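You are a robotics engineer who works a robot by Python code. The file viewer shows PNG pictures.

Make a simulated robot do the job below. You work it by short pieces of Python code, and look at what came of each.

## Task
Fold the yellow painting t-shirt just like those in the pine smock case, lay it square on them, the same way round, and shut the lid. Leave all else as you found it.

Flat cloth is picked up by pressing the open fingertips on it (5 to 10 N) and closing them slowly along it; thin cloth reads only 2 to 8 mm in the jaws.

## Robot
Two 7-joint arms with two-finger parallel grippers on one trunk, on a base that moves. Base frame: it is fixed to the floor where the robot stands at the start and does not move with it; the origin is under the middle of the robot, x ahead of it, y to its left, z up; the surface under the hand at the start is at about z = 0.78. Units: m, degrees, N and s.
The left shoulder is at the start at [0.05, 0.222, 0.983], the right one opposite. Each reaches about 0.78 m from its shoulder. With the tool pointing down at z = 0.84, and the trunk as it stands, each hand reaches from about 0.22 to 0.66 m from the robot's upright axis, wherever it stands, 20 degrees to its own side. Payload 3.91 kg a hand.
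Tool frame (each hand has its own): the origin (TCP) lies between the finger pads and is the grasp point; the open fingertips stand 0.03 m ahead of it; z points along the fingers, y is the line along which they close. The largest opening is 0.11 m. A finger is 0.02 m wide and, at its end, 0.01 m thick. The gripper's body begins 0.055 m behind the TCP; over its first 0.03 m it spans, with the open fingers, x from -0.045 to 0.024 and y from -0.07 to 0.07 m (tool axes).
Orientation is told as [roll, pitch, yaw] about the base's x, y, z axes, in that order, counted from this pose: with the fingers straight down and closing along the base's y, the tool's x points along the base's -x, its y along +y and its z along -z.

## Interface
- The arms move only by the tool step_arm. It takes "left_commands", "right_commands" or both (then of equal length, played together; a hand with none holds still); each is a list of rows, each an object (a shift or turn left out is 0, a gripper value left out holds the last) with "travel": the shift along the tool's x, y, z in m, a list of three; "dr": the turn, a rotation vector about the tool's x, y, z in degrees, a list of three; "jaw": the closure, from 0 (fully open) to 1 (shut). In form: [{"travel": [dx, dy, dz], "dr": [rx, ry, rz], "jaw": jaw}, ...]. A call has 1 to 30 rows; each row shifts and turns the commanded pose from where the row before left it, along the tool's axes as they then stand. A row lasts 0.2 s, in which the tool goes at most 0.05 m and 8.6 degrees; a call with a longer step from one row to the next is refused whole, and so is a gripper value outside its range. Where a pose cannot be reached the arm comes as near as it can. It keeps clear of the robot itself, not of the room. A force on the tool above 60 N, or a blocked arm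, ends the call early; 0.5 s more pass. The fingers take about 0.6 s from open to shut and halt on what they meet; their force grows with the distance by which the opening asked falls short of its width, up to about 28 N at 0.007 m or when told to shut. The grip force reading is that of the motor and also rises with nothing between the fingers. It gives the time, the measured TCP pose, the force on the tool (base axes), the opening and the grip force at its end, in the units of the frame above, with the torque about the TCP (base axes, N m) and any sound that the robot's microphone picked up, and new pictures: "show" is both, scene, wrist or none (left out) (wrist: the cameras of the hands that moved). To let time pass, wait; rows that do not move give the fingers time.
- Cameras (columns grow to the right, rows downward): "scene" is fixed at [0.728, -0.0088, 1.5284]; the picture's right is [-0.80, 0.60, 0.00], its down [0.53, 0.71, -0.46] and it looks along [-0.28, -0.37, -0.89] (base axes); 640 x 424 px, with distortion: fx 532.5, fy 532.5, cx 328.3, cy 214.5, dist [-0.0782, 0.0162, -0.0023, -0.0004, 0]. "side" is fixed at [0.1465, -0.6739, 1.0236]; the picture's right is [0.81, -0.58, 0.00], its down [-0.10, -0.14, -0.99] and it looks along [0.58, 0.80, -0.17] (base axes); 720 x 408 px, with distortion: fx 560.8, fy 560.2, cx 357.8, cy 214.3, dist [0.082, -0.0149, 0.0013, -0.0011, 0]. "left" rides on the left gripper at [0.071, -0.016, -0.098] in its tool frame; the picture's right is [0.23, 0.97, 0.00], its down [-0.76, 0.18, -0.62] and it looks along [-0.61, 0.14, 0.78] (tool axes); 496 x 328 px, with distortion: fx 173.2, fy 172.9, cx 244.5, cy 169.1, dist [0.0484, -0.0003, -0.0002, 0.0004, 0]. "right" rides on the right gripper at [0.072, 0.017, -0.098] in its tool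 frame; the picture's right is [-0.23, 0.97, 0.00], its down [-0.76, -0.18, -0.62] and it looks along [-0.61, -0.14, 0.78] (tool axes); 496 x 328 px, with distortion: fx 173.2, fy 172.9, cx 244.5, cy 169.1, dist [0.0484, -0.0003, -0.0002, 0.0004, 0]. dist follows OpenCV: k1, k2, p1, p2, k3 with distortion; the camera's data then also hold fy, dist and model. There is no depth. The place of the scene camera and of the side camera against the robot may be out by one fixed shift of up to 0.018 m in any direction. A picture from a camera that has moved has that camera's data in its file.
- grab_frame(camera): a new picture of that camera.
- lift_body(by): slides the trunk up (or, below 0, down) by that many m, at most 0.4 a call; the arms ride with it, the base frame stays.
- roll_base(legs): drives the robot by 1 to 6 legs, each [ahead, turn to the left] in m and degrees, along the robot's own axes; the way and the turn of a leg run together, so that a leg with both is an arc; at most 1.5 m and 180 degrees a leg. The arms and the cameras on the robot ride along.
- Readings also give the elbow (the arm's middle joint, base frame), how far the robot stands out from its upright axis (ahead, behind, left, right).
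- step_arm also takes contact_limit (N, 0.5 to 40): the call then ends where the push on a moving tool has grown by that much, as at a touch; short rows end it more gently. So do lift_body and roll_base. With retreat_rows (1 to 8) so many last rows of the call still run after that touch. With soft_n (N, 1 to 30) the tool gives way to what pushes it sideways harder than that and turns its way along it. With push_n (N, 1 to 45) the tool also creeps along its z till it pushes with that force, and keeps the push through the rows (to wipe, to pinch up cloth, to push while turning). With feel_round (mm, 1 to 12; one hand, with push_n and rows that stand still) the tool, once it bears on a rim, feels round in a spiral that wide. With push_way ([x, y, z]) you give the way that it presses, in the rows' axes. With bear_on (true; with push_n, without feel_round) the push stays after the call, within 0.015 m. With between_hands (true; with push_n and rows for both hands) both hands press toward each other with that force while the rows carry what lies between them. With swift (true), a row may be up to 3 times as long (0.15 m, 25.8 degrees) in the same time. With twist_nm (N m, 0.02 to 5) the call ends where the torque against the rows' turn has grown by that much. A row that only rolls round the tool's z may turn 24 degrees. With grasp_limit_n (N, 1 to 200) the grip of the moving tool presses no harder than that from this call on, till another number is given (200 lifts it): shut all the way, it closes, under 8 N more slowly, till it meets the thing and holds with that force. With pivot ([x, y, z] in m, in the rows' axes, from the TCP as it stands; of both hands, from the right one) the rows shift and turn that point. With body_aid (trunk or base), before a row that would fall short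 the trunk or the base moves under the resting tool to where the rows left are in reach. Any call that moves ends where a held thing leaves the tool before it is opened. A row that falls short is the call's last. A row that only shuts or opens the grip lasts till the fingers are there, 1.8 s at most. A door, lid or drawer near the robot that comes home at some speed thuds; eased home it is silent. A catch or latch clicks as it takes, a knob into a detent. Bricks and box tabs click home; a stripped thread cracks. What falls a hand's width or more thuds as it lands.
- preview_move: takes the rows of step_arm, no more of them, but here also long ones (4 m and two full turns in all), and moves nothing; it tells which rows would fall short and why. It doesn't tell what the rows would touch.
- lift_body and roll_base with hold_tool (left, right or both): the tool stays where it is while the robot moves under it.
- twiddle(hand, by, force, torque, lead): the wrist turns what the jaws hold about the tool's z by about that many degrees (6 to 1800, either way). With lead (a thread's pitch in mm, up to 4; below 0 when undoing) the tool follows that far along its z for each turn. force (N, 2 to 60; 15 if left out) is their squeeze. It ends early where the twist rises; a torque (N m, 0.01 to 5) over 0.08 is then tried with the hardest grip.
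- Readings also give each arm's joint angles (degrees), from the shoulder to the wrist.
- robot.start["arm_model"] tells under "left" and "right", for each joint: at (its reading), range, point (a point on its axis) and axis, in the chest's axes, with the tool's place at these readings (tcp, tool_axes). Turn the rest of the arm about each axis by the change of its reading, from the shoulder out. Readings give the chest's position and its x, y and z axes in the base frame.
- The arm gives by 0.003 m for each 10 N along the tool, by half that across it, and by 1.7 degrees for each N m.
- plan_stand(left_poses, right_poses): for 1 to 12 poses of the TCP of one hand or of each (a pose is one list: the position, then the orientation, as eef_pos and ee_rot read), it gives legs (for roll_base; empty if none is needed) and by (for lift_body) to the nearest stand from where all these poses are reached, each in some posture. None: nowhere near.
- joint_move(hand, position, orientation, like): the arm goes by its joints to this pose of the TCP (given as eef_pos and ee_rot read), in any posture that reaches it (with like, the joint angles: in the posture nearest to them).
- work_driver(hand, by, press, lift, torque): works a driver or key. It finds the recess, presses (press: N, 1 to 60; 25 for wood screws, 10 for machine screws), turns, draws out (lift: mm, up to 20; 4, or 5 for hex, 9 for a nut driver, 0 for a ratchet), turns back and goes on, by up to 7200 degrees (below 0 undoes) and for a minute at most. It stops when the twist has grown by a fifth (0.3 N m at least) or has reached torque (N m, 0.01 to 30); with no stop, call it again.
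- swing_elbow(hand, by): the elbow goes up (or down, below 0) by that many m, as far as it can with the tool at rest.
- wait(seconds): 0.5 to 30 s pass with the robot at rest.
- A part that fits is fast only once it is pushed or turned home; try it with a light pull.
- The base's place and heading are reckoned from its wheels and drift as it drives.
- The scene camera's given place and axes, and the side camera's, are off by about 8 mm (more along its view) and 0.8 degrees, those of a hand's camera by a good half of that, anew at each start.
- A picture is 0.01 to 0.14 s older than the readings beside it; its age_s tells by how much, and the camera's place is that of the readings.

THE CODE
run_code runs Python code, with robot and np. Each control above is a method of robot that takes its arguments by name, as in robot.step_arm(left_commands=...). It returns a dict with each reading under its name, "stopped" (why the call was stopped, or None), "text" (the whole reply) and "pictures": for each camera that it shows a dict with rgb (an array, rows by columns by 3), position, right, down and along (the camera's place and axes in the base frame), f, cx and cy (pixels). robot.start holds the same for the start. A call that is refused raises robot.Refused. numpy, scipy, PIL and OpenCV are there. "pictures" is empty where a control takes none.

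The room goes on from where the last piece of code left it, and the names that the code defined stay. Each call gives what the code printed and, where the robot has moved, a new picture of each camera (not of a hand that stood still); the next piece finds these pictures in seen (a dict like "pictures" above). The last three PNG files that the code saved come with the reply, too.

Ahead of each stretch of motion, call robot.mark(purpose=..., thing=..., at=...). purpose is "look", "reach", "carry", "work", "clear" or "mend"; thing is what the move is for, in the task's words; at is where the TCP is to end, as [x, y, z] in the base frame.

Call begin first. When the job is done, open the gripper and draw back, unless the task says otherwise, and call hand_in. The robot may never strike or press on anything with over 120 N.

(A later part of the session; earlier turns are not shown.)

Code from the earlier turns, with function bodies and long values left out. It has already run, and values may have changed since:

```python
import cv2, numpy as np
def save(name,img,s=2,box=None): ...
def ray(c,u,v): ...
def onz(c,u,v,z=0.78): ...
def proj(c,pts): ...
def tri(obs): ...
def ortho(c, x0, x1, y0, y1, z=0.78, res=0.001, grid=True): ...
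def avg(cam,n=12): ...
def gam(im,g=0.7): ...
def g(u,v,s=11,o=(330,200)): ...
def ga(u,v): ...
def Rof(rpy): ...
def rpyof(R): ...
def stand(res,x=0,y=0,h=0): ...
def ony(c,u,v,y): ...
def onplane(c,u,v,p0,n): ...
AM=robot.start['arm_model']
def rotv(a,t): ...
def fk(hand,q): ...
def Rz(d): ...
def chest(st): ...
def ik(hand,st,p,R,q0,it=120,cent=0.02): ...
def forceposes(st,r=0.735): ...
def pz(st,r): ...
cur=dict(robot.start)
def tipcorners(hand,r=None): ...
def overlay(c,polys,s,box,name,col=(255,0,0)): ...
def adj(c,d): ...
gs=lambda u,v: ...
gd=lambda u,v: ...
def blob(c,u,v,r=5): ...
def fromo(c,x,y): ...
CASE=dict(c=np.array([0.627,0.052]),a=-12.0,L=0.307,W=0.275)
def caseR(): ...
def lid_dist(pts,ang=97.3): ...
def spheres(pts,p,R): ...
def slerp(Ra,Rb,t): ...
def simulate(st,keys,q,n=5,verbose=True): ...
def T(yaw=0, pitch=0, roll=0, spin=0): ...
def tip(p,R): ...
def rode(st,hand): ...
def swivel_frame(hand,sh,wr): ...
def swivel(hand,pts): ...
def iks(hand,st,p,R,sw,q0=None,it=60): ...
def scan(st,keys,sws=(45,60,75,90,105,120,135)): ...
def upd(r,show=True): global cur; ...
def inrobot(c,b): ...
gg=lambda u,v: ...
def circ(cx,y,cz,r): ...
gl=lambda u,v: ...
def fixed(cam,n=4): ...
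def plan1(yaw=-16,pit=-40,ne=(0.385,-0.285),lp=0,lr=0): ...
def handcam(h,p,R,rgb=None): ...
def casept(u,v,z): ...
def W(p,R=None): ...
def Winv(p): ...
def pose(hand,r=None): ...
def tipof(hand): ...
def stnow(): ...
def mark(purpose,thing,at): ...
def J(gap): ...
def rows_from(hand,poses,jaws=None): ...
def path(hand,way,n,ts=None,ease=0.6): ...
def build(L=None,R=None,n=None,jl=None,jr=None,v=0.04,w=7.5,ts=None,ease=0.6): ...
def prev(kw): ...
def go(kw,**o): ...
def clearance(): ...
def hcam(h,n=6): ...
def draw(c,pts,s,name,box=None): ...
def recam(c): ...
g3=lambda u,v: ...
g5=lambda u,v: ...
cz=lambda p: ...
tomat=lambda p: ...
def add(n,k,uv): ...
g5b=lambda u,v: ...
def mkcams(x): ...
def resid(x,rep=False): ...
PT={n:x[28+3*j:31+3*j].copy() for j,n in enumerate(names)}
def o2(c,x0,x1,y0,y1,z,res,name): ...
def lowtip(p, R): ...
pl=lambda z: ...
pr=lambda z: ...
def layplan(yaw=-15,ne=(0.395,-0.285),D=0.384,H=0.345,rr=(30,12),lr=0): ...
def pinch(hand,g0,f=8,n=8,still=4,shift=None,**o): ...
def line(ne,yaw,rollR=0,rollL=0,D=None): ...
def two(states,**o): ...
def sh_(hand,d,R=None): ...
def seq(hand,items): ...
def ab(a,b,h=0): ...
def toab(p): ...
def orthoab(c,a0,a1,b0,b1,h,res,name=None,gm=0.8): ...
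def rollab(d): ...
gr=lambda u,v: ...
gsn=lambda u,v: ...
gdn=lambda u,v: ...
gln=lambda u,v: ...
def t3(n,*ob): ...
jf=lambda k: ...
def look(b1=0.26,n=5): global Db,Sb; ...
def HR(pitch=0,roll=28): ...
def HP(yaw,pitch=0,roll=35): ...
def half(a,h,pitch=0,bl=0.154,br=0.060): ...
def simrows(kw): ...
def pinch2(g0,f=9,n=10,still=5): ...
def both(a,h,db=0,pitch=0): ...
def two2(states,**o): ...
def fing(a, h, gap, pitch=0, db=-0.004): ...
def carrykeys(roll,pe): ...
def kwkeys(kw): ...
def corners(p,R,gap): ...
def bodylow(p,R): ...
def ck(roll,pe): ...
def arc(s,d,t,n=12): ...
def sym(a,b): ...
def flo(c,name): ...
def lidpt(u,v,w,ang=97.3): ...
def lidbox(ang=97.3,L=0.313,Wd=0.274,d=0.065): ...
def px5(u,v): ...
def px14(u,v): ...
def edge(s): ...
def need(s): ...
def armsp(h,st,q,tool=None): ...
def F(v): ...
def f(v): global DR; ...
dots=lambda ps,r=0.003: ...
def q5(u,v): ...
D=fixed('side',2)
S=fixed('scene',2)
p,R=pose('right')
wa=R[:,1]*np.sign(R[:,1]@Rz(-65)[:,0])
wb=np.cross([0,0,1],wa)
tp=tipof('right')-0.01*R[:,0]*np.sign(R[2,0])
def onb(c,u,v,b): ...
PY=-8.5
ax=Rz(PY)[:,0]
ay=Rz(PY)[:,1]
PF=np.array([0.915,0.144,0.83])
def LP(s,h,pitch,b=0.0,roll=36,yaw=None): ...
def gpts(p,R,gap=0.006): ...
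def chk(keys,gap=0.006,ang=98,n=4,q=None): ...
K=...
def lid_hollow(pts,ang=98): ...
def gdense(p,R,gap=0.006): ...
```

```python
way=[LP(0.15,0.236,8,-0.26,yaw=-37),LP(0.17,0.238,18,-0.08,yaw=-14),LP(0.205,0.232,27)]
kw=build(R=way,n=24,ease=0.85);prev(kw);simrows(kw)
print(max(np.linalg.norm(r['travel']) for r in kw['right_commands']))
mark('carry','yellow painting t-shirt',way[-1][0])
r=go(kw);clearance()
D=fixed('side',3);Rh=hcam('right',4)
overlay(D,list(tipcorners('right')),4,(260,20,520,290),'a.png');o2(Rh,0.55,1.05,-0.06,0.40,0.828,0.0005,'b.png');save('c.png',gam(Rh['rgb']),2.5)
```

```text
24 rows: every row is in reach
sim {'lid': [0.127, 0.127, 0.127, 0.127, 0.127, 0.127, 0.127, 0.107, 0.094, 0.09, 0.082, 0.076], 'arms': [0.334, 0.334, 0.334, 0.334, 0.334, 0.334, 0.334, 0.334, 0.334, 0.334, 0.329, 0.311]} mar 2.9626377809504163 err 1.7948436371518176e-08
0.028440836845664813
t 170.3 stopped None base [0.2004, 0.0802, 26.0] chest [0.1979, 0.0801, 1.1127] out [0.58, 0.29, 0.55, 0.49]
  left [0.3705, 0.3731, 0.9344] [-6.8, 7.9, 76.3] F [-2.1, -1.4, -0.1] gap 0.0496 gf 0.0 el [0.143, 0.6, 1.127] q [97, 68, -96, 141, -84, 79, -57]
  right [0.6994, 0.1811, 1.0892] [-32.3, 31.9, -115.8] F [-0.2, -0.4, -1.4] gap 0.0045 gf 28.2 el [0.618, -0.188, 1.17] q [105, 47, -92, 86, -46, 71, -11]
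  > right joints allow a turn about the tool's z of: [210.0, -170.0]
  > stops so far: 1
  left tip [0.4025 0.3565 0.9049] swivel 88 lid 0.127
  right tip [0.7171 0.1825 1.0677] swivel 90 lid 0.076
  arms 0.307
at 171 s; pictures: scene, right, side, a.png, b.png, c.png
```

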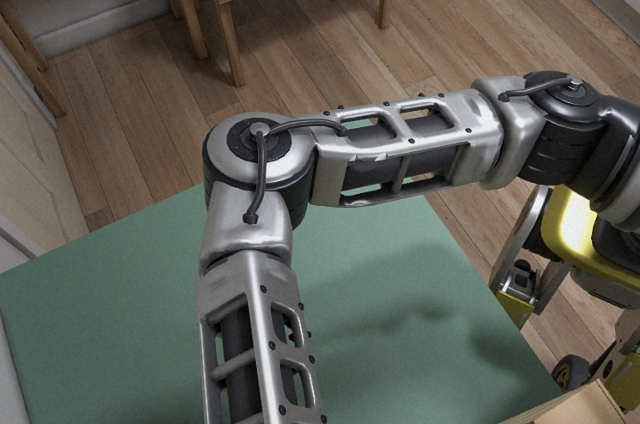

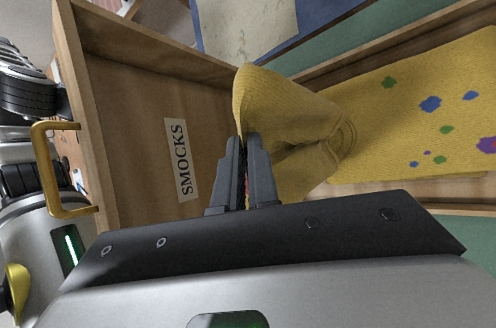

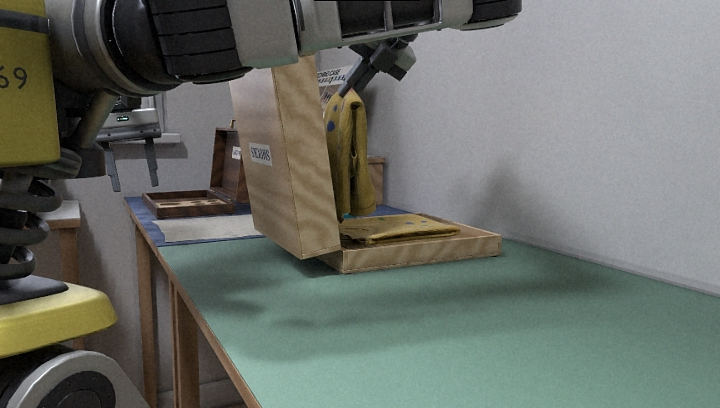

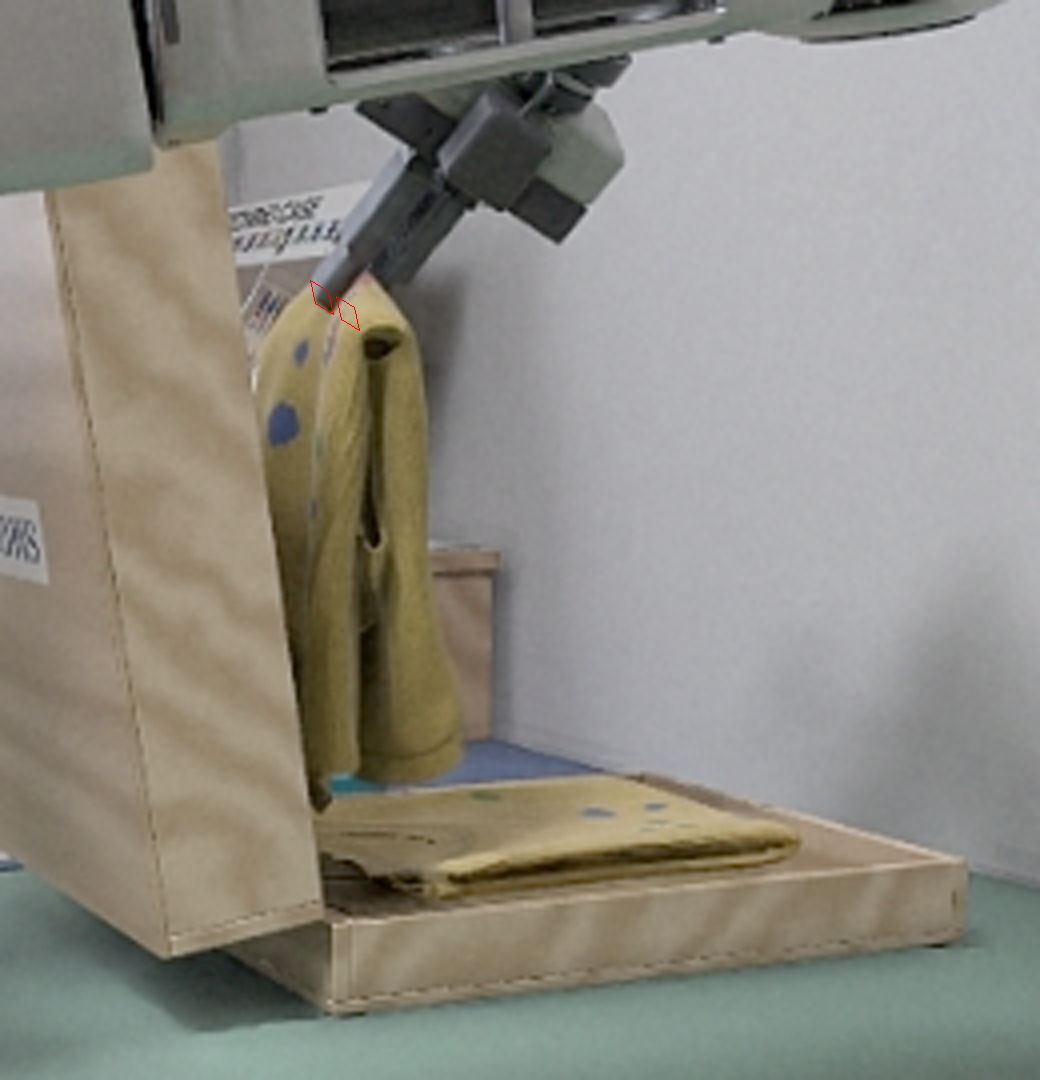

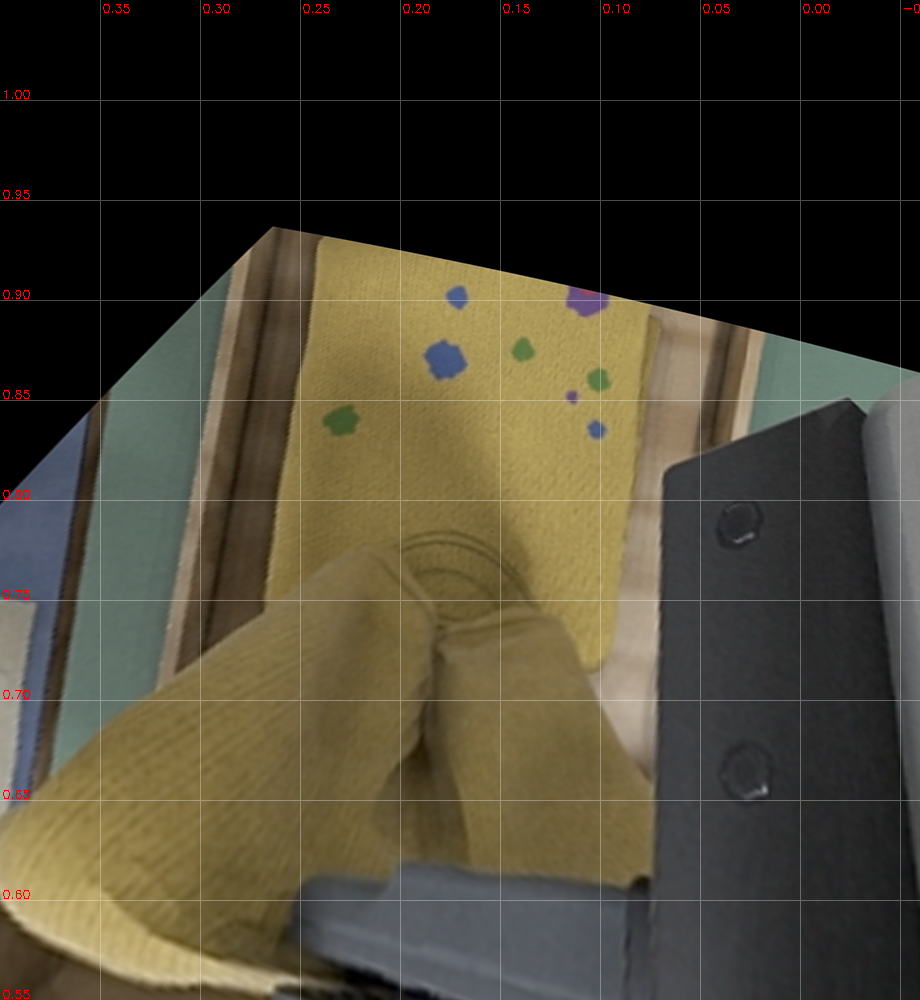

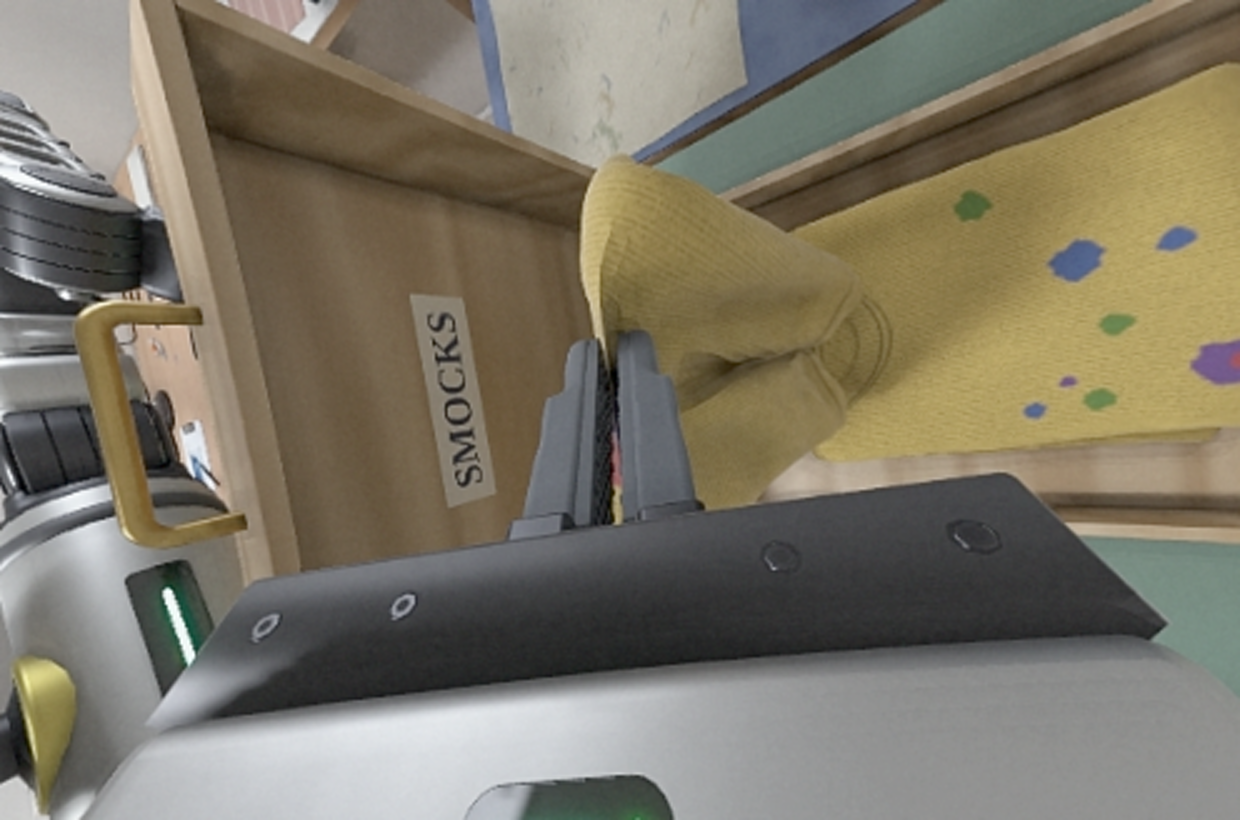

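```python
def q25(u,v): return ((u+.5)/2.5-.5,(v+.5)/2.5-.5)
obs={'pA':(971,206),'pB':(1076,260),'pC':(1176,238),'pD':(1116,323),'pE':(1099,399),'pG':(1034,410)}
for k,uv in obs.items():
    p=onz(Rh,*q25(*uv),PT[k][2]);print(k,p,np.round(p-PT[k],4))
PF=np.array([0.920,0.153,0.83]);CASE['c']=np.array([0.634,0.062])
def sb(p): q=np.array(p)-PF;return np.round([-q@ax,q@ay,q[2]],3)
print('tip',sb(tipof('right')))
for nm,uv in (('hemL',(862,285)),('pleat',(820,350)),('hemR',(846,408))):
    print(nm,[sb(onz(Rh,*q25(*uv),z)) for z in (0.86,0.87,0.88)])
def q4(u,v): return (260+(u+.5)/4-.5,20+(v+.5)/4-.5)
for nm,uv,b in (('hem low',(405,787),-0.05),('hem out',(466,750),-0.03),('hem out',(466,750),0.04),('collar',(320,810),-0.05),('pile NR',(438,880),-0.085),('pile FR',(800,845),-0.085),('neck R',(385,878),-0.05)):
    print(nm,sb(onplane(D,*q4(*uv),PF+b*ay,ay)))
print('pile corners',[sb(onz(Rh,*q25(*uv),0.828)) for uv in ((1230,65),(818,455),(800,228),(1215,428))])
```

```text
pA [0.8396 0.2292 0.8282] [-0.0009  0.0016  0.    ]
pB [0.8711 0.178  0.8239] [-0.0007  0.0018  0.    ]
pC [0.9027 0.1718 0.8248] [-0.0012  0.0021  0.    ]
pD [0.876  0.1387 0.8248] [-0.0003  0.0018  0.    ]
pE [0.8597 0.1012 0.8302] [-0.0015  0.0005  0.    ]
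pG [0.8349 0.1025 0.8308] [-0.0012  0.0017  0.    ]
tip [ 0.205 -0.001  0.238]
hemL [array([0.147, 0.031, 0.03 ]), array([0.147, 0.029, 0.04 ]), array([0.146, 0.028, 0.05 ])]
pleat [array([ 0.176, -0.004,  0.03 ]), array([ 0.174, -0.004,  0.04 ]), array([ 0.173, -0.004,  0.05 ])]
hemR [array([ 0.166, -0.045,  0.03 ]), array([ 0.165, -0.044,  0.04 ]), array([ 0.164, -0.043,  0.05 ])]
hem low [ 0.194 -0.05   0.027]
hem out [ 0.152 -0.03   0.038]
hem out [0.113 0.04  0.026]
collar [ 0.236 -0.05   0.02 ]
pile NR [ 0.196 -0.085 -0.008]
pile FR [ 0.003 -0.085 -0.009]
neck R [ 0.204 -0.05  -0.013]
pile corners [array([ 0.003,  0.086, -0.002]), array([ 0.194, -0.081, -0.002]), array([ 0.182,  0.088, -0.002]), array([ 0.017, -0.081, -0.002])]
at 171 s; pictures: none, as the robot has not moved
```

```python
way=[LP(0.245,0.218,36),LP(0.26,0.20,40),LP(0.262,0.178,40)]
print([round(float(lid_hollow(gdense(*w_)).min()),3) for w_ in way]);q=chk([('now',pose('right'))]+[('w',w_) for w_ in way])
kw=build(R=way,n=12,ease=0.85,ts=[0.45,0.7,1]);prev(kw)
mark('carry','yellow painting t-shirt',way[-1][0])
r=go(kw)
D=fixed('side',3);Rh=hcam('right',4)
save('a.png',gam(D['rgb']),5,(290,50,520,290));o2(Rh,0.55,1.05,-0.06,0.40,0.828,0.0005,'b.png');save('c.png',gam(Rh['rgb']),2.5)
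```

```text
[0.038, 0.032, 0.044]
now    hand-lid 0.064 arm-lid 0.131 err 0.000 mar  44 [105  47 -92  86 -47  71 -11] el [ 0.64 -0.2   1.17] wr [0.78 0.04 1.23] sw 90
w      hand-lid 0.037 arm-lid 0.106 err 0.000 mar  44 [102  47 -91  89 -42  68  -7] el [ 0.64 -0.2   1.16] wr [0.77 0.05 1.2 ] sw 90
w      hand-lid 0.026 arm-lid 0.096 err 0.000 mar  47 [ 99  48 -92  92 -40  66  -7] el [ 0.64 -0.21  1.15] wr [0.76 0.05 1.17] sw 89
w      hand-lid 0.021 arm-lid 0.091 err 0.000 mar  50 [ 97  48 -93  93 -41  64  -8] el [ 0.64 -0.21  1.14] wr [0.76 0.05 1.15] sw 89
12 rows: every row is in reach
t 173.9 stopped None base [0.2004, 0.0802, 26.0] chest [0.1979, 0.0801, 1.1119] out [0.56, 0.29, 0.55, 0.5]
  left [0.3704, 0.373, 0.9344] [-6.8, 7.9, 76.3] F [-1.8, -0.8, -0.9] gap 0.0496 gf 0.0 el [0.143, 0.6, 1.127] q [97, 68, -96, 141, -84, 79, -57]
  right [0.652, 0.1955, 1.0314] [-45.7, 26.7, -122.5] F [-1.1, 0.8, -0.9] gap 0.0043 gf 28.0 el [0.621, -0.193, 1.139] q [98, 48, -94, 93, -40, 63, -8]
  > right joints allow a turn about the tool's z of: [210.0, -170.0]
  > stops so far: 1
at 174 s; pictures: scene, right, side, a.png, b.png, c.png
```

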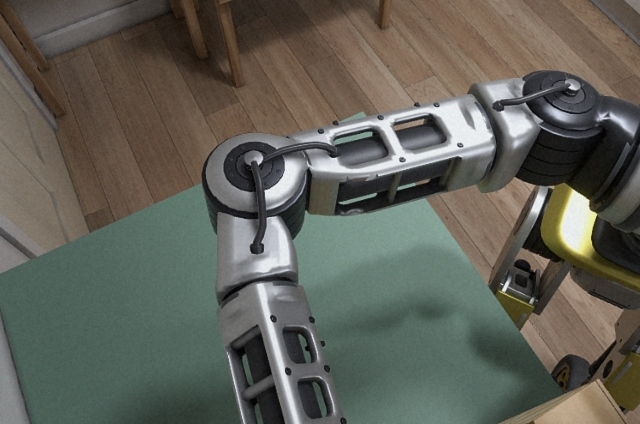

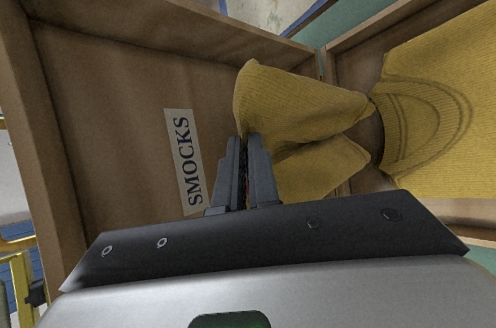

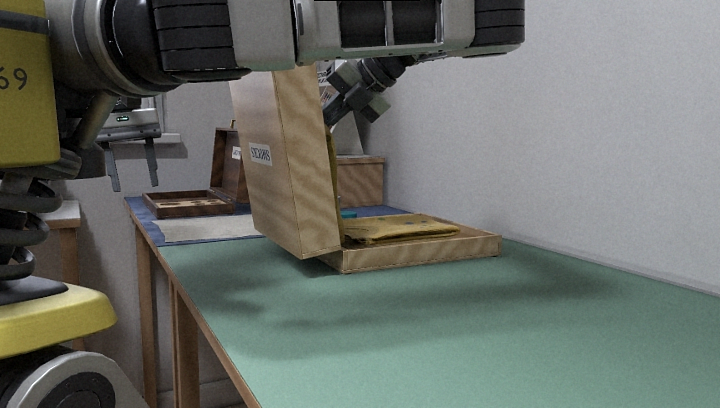

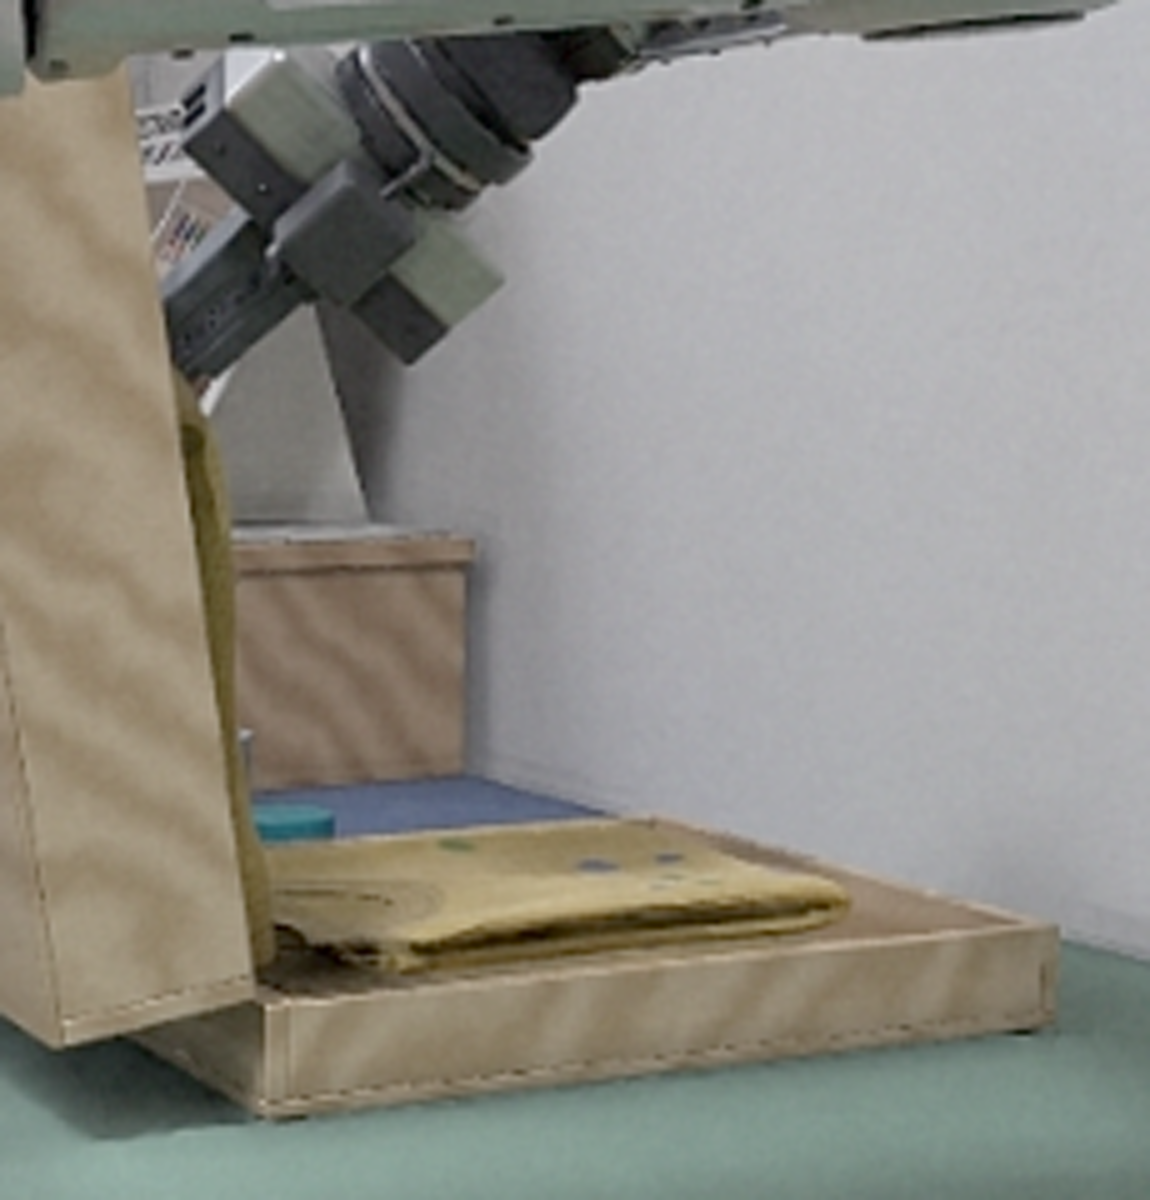

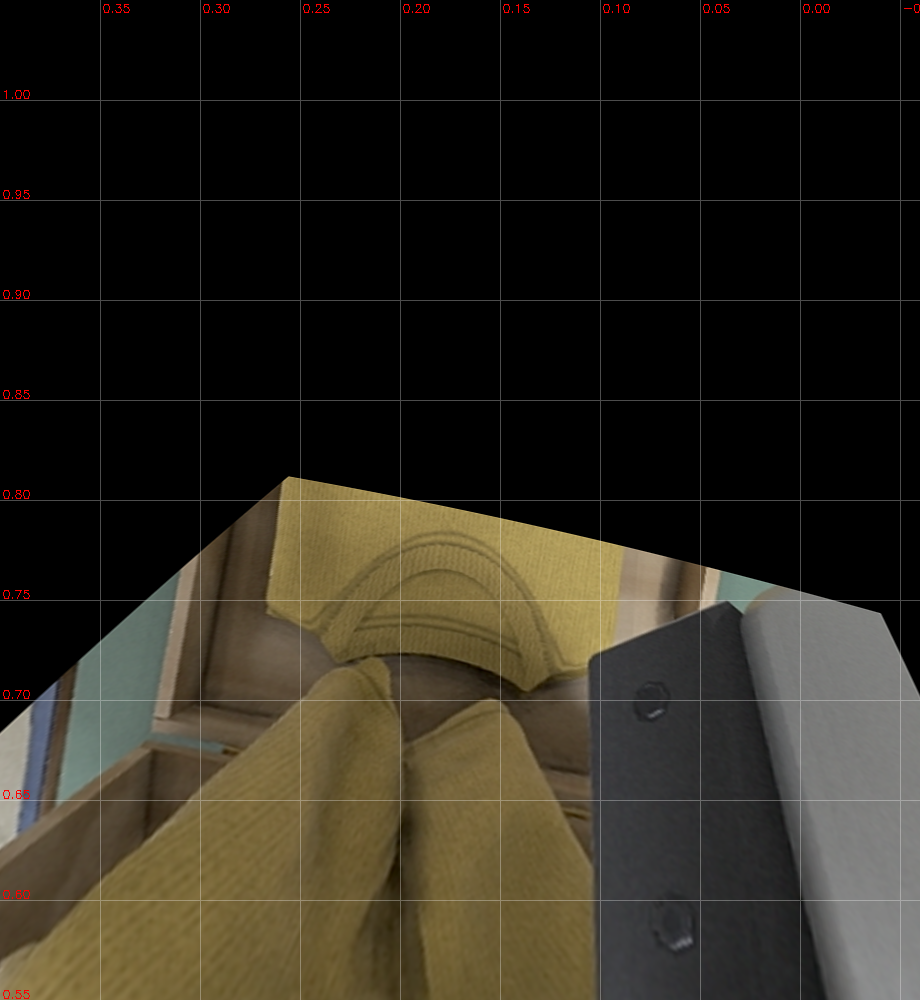

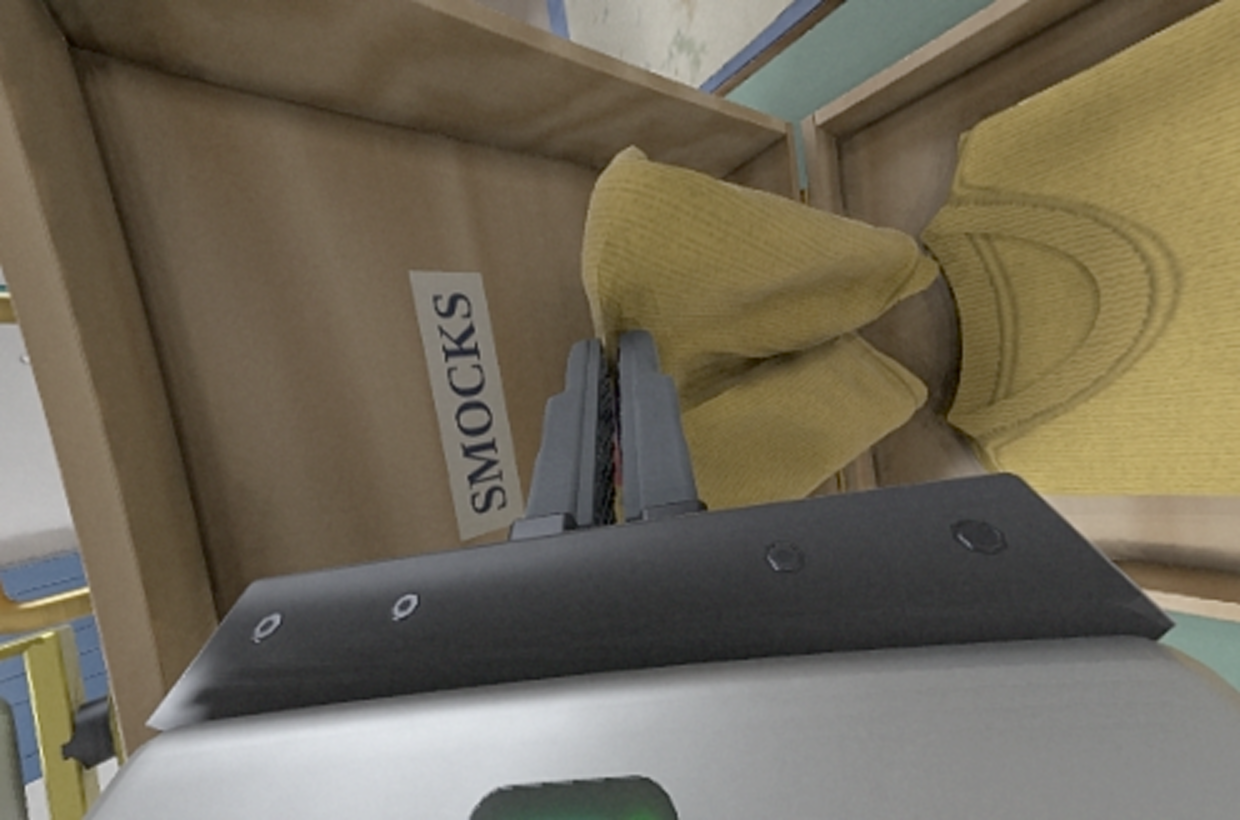

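```python
print(cur['clock'], sb(tipof('right')), cur['right_finger_gap'])
way=[LP(0.238,0.166,39),LP(0.19,0.158,36),LP(0.14,0.141,31),LP(0.10,0.113,26)]
q=chk([('now',pose('right'))]+[('w',w_) for w_ in way]+[('w',LP(0.05,0.066,18)),('rel',LP(0.012,0.028,12))])
kw=build(R=way,n=16,ease=0.7);prev(kw)
```

```text
173.9 [0.258 0.007 0.183] 0.0043
now    hand-lid 0.020 arm-lid 0.090 err 0.000 mar  51 [ 98  48 -94  93 -40  63  -8] el [ 0.64 -0.21  1.14] wr [0.76 0.05 1.15] sw 88
w      hand-lid 0.025 arm-lid 0.095 err 0.000 mar  50 [ 96  47 -94  88 -40  65 -13] el [ 0.64 -0.2   1.13] wr [0.78 0.05 1.14] sw 88
w      hand-lid 0.052 arm-lid 0.121 err 0.000 mar  44 [ 95  44 -93  76 -41  71 -20] el [ 0.65 -0.19  1.13] wr [0.82 0.05 1.14] sw 88
w      hand-lid 0.093 arm-lid 0.152 err 0.000 mar  41 [ 94  40 -94  64 -43  74 -28] el [ 0.65 -0.17  1.13] wr [0.86 0.04 1.13] sw 87
w      hand-lid 0.131 arm-lid 0.150 err 0.000 mar  40 [ 91  36 -94  53 -45  75 -37] el [ 0.66 -0.14  1.12] wr [0.88 0.04 1.11] sw 87
w      hand-lid 0.160 arm-lid 0.125 err 0.000 mar  36 [ 87  29 -94  38 -48  74 -50] el [ 0.66 -0.11  1.1 ] wr [0.91 0.03 1.07] sw 85
rel    hand-lid 0.190 arm-lid 0.063 err 0.001 mar   6 [ 83  15 -93   8 -48  78 -67] el [ 0.65 -0.04  1.07] wr [0.93 0.03 1.04] sw -39
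16 rows: every row is in reach
at 174 s; pictures: scene, side
```

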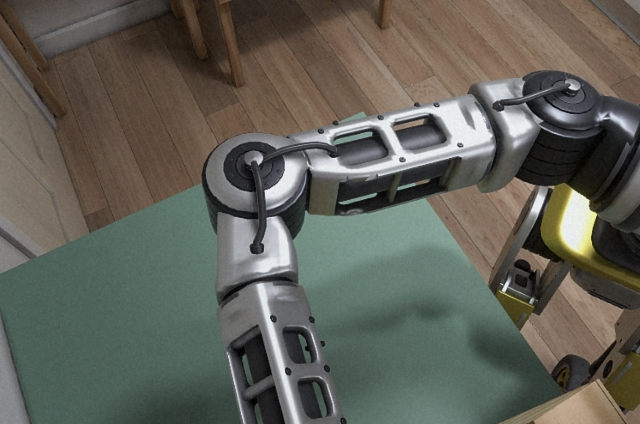

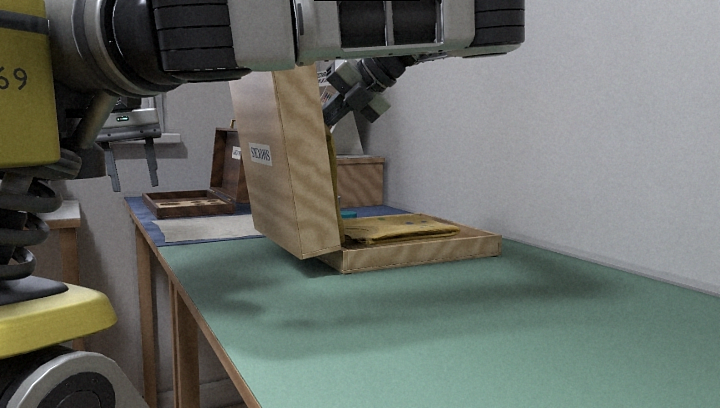

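```python
way=[LP(0.238,0.166,39),LP(0.19,0.158,34),LP(0.14,0.141,27),LP(0.10,0.113,20)]
kw=build(R=way,n=16,ease=0.7)
mark('carry','yellow painting t-shirt',LP(0.012,0.028,4)[0])
r=go(kw)
D=fixed('side',3);Rh=hcam('right',4)
save('a.png',gam(D['rgb']),5,(290,80,520,290));o2(Rh,0.55,1.05,-0.06,0.40,0.84,0.0005,'b.png');save('c.png',gam(Rh['rgb']),2.5)
```

```text
t 177.7 stopped None base [0.2004, 0.0802, 26.0] chest [0.1979, 0.0801, 1.1076] out [0.66, 0.29, 0.55, 0.45]
  left [0.3704, 0.373, 0.9344] [-6.8, 7.9, 76.3] F [-2.4, -0.2, -0.7] gap 0.0496 gf 0.0 el [0.143, 0.6, 1.124] q [98, 68, -95, 141, -83, 79, -57]
  right [0.8034, 0.1765, 0.9703] [-24.6, 33.5, -111.5] F [-1.1, 0.8, -1.3] gap 0.0043 gf 27.7 el [0.635, -0.142, 1.124] q [94, 38, -97, 61, -48, 69, -36]
  > right joints allow a turn about the tool's z of: [230.0, -140.0]
  > stops so far: 1
at 178 s; pictures: scene, right, side, a.png, b.png, c.png
```

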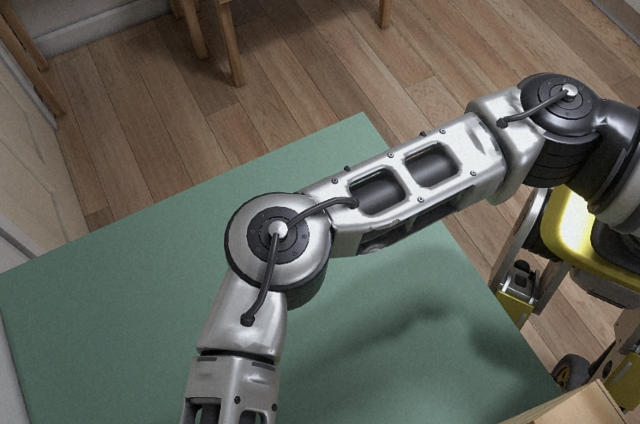

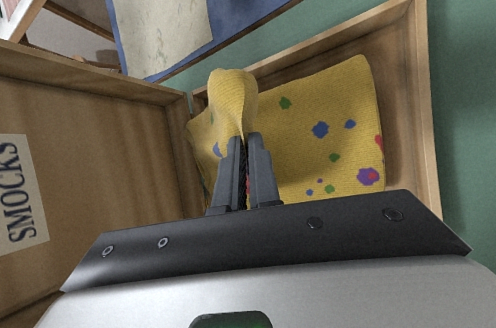

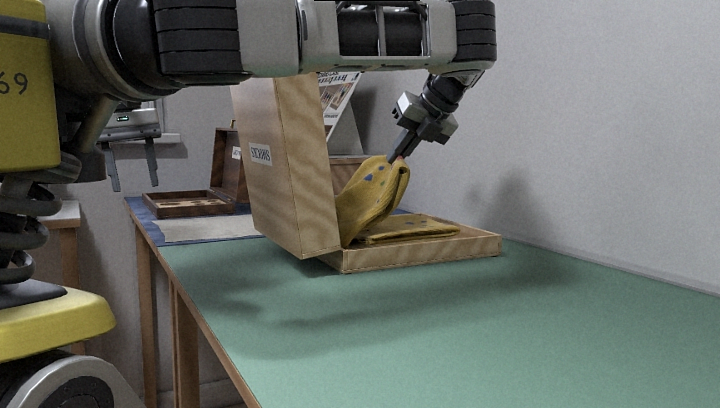

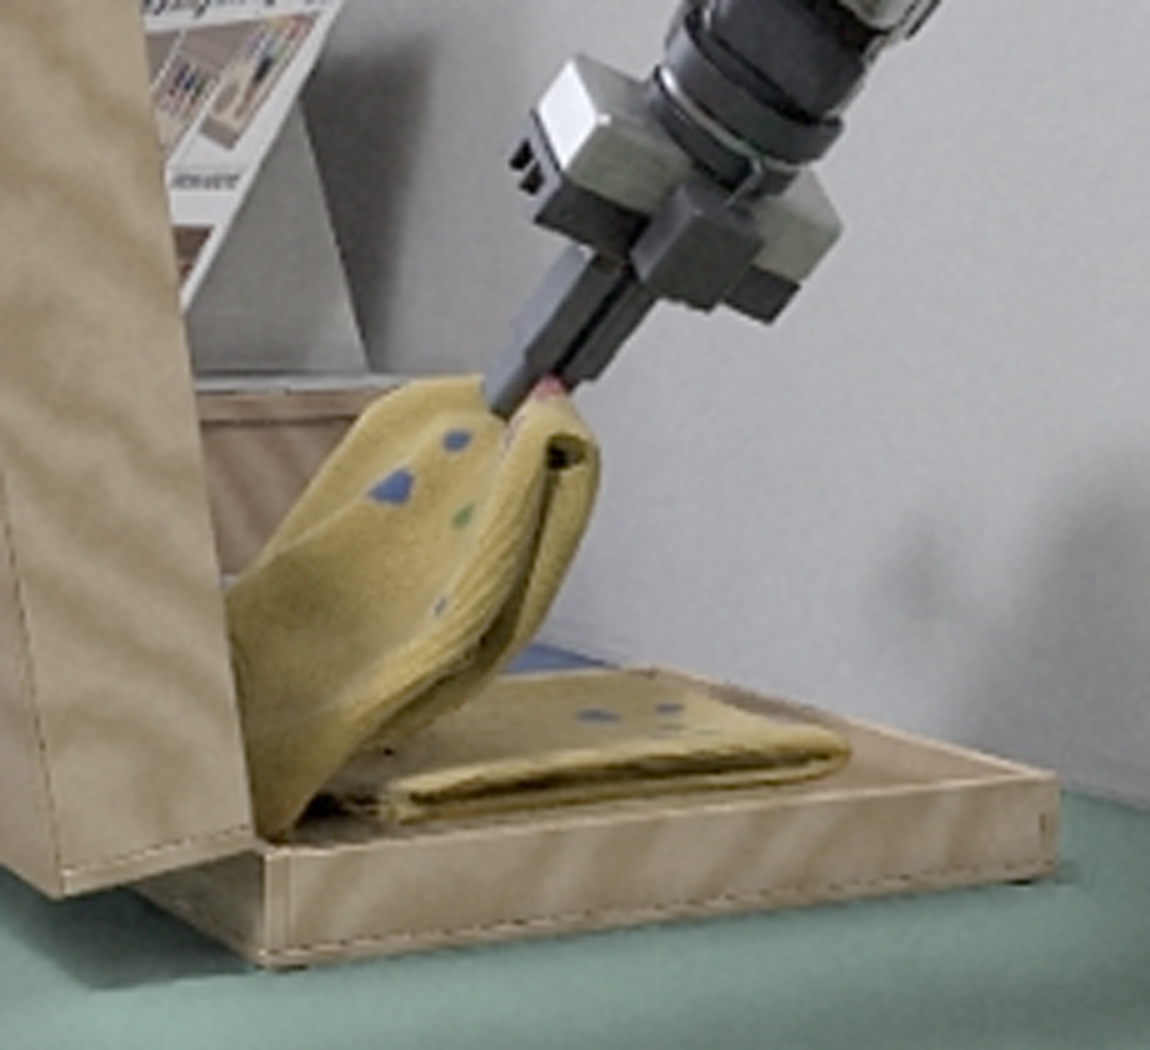

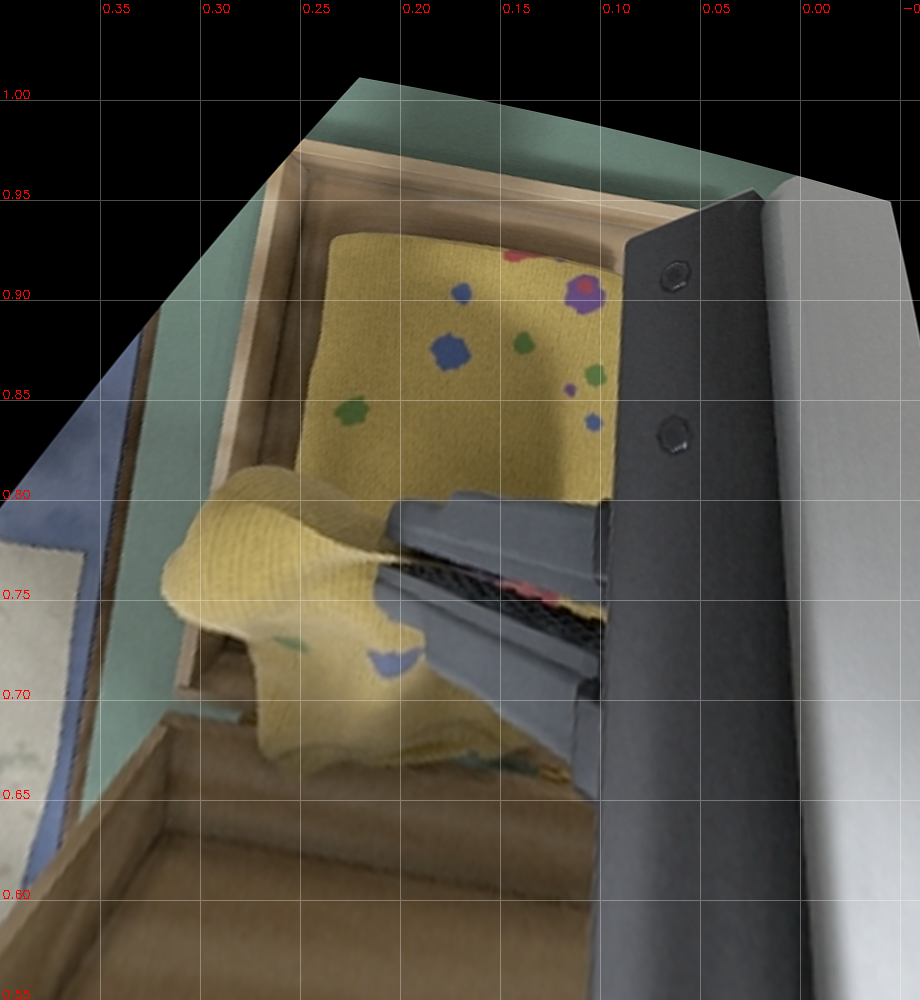

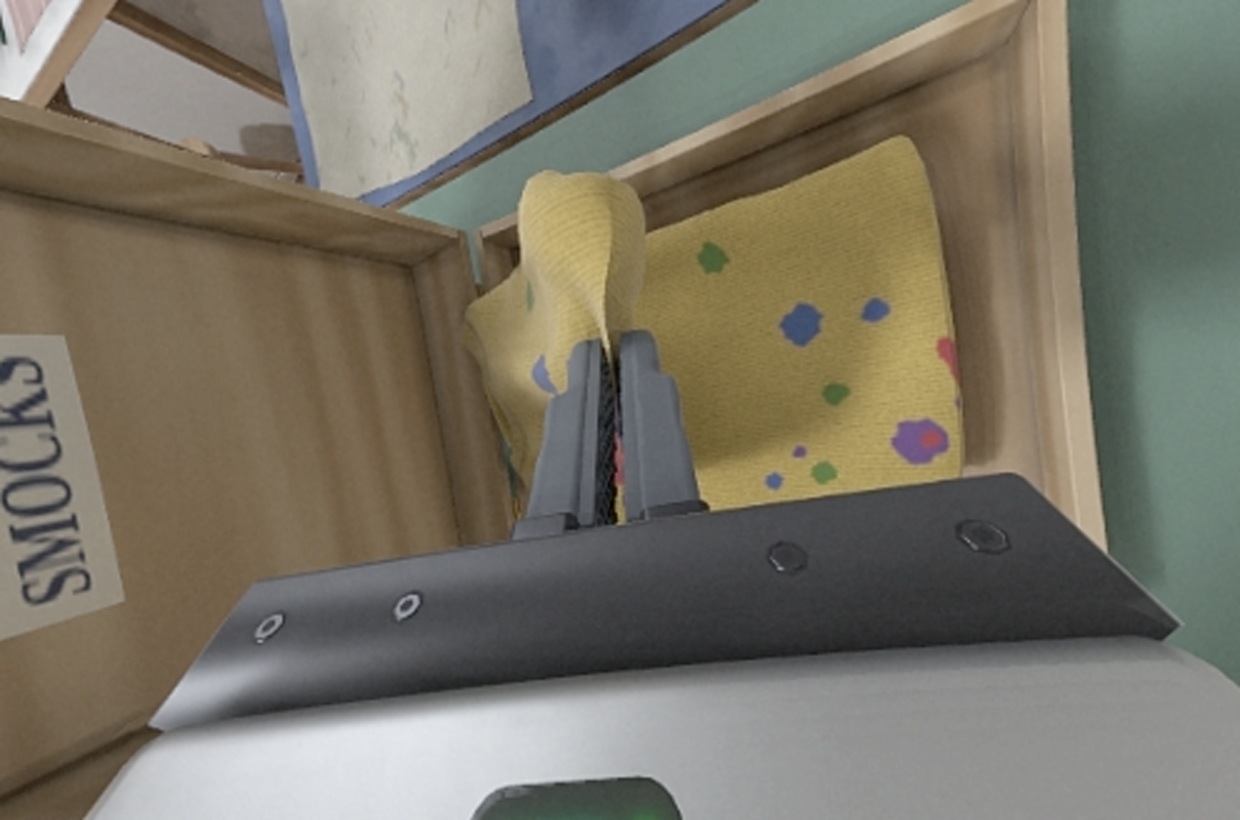

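```python
way=[LP(0.075,0.08,16,0.001),LP(0.045,0.046,10,0.003),LP(0.014,0.024,4,0.004)]
q=chk([('now',pose('right'))]+[('w',w_) for w_ in way])
kw=build(R=way,n=14,ease=0.7);prev(kw)
r=go(kw);print(sb(tipof('right')))
D=fixed('side',3);Rh=hcam('right',4)
save('a.png',gam(D['rgb']),6,(320,130,520,290));o2(Rh,0.62,1.02,-0.02,0.36,0.845,0.0004,'b.png');save('c.png',gam(Rh['rgb']),2.5)
```

```text
now    hand-lid 0.144 arm-lid 0.159 err 0.000 mar  46 [ 94  38 -97  61 -48  69 -36] el [ 0.65 -0.16  1.12] wr [0.87 0.04 1.11] sw 84
w      hand-lid 0.147 arm-lid 0.151 err 0.000 mar  46 [ 91  36 -98  55 -50  67 -42] el [ 0.66 -0.15  1.11] wr [0.88 0.04 1.09] sw 83
w      hand-lid 0.163 arm-lid 0.141 err 0.000 mar  46 [ 88  33 -98  48 -52  63 -49] el [ 0.66 -0.13  1.1 ] wr [0.89 0.04 1.06] sw 83
w      hand-lid 0.182 arm-lid 0.125 err 0.000 mar  38 [ 85  29 -97  40 -53  60 -56] el [ 0.66 -0.11  1.08] wr [0.9  0.04 1.04] sw 82
14 rows: every row is in reach
t 181.0 stopped None base [0.2003, 0.0802, 26.0] chest [0.1979, 0.08, 1.1076] out [0.7, 0.29, 0.55, 0.41]
  left [0.3704, 0.373, 0.9344] [-6.8, 7.9, 76.3] F [-2.5, -0.5, -1.0] gap 0.0496 gf 0.0 el [0.143, 0.6, 1.124] q [98, 68, -95, 141, -83, 79, -57]
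  right [0.8818, 0.1701, 0.8838] [-5.1, 35.7, -100.5] F [-1.7, 1.2, -1.7] gap 0.0043 gf 27.7 el [0.637, -0.094, 1.081] q [85, 29, -96, 39, -54, 61, -56]
  > right joints allow a turn about the tool's z of: [240.0, -120.0]
  > stops so far: 1
[0.013 0.012 0.03 ]
at 181 s; pictures: scene, right, side, a.png, b.png, c.png
```

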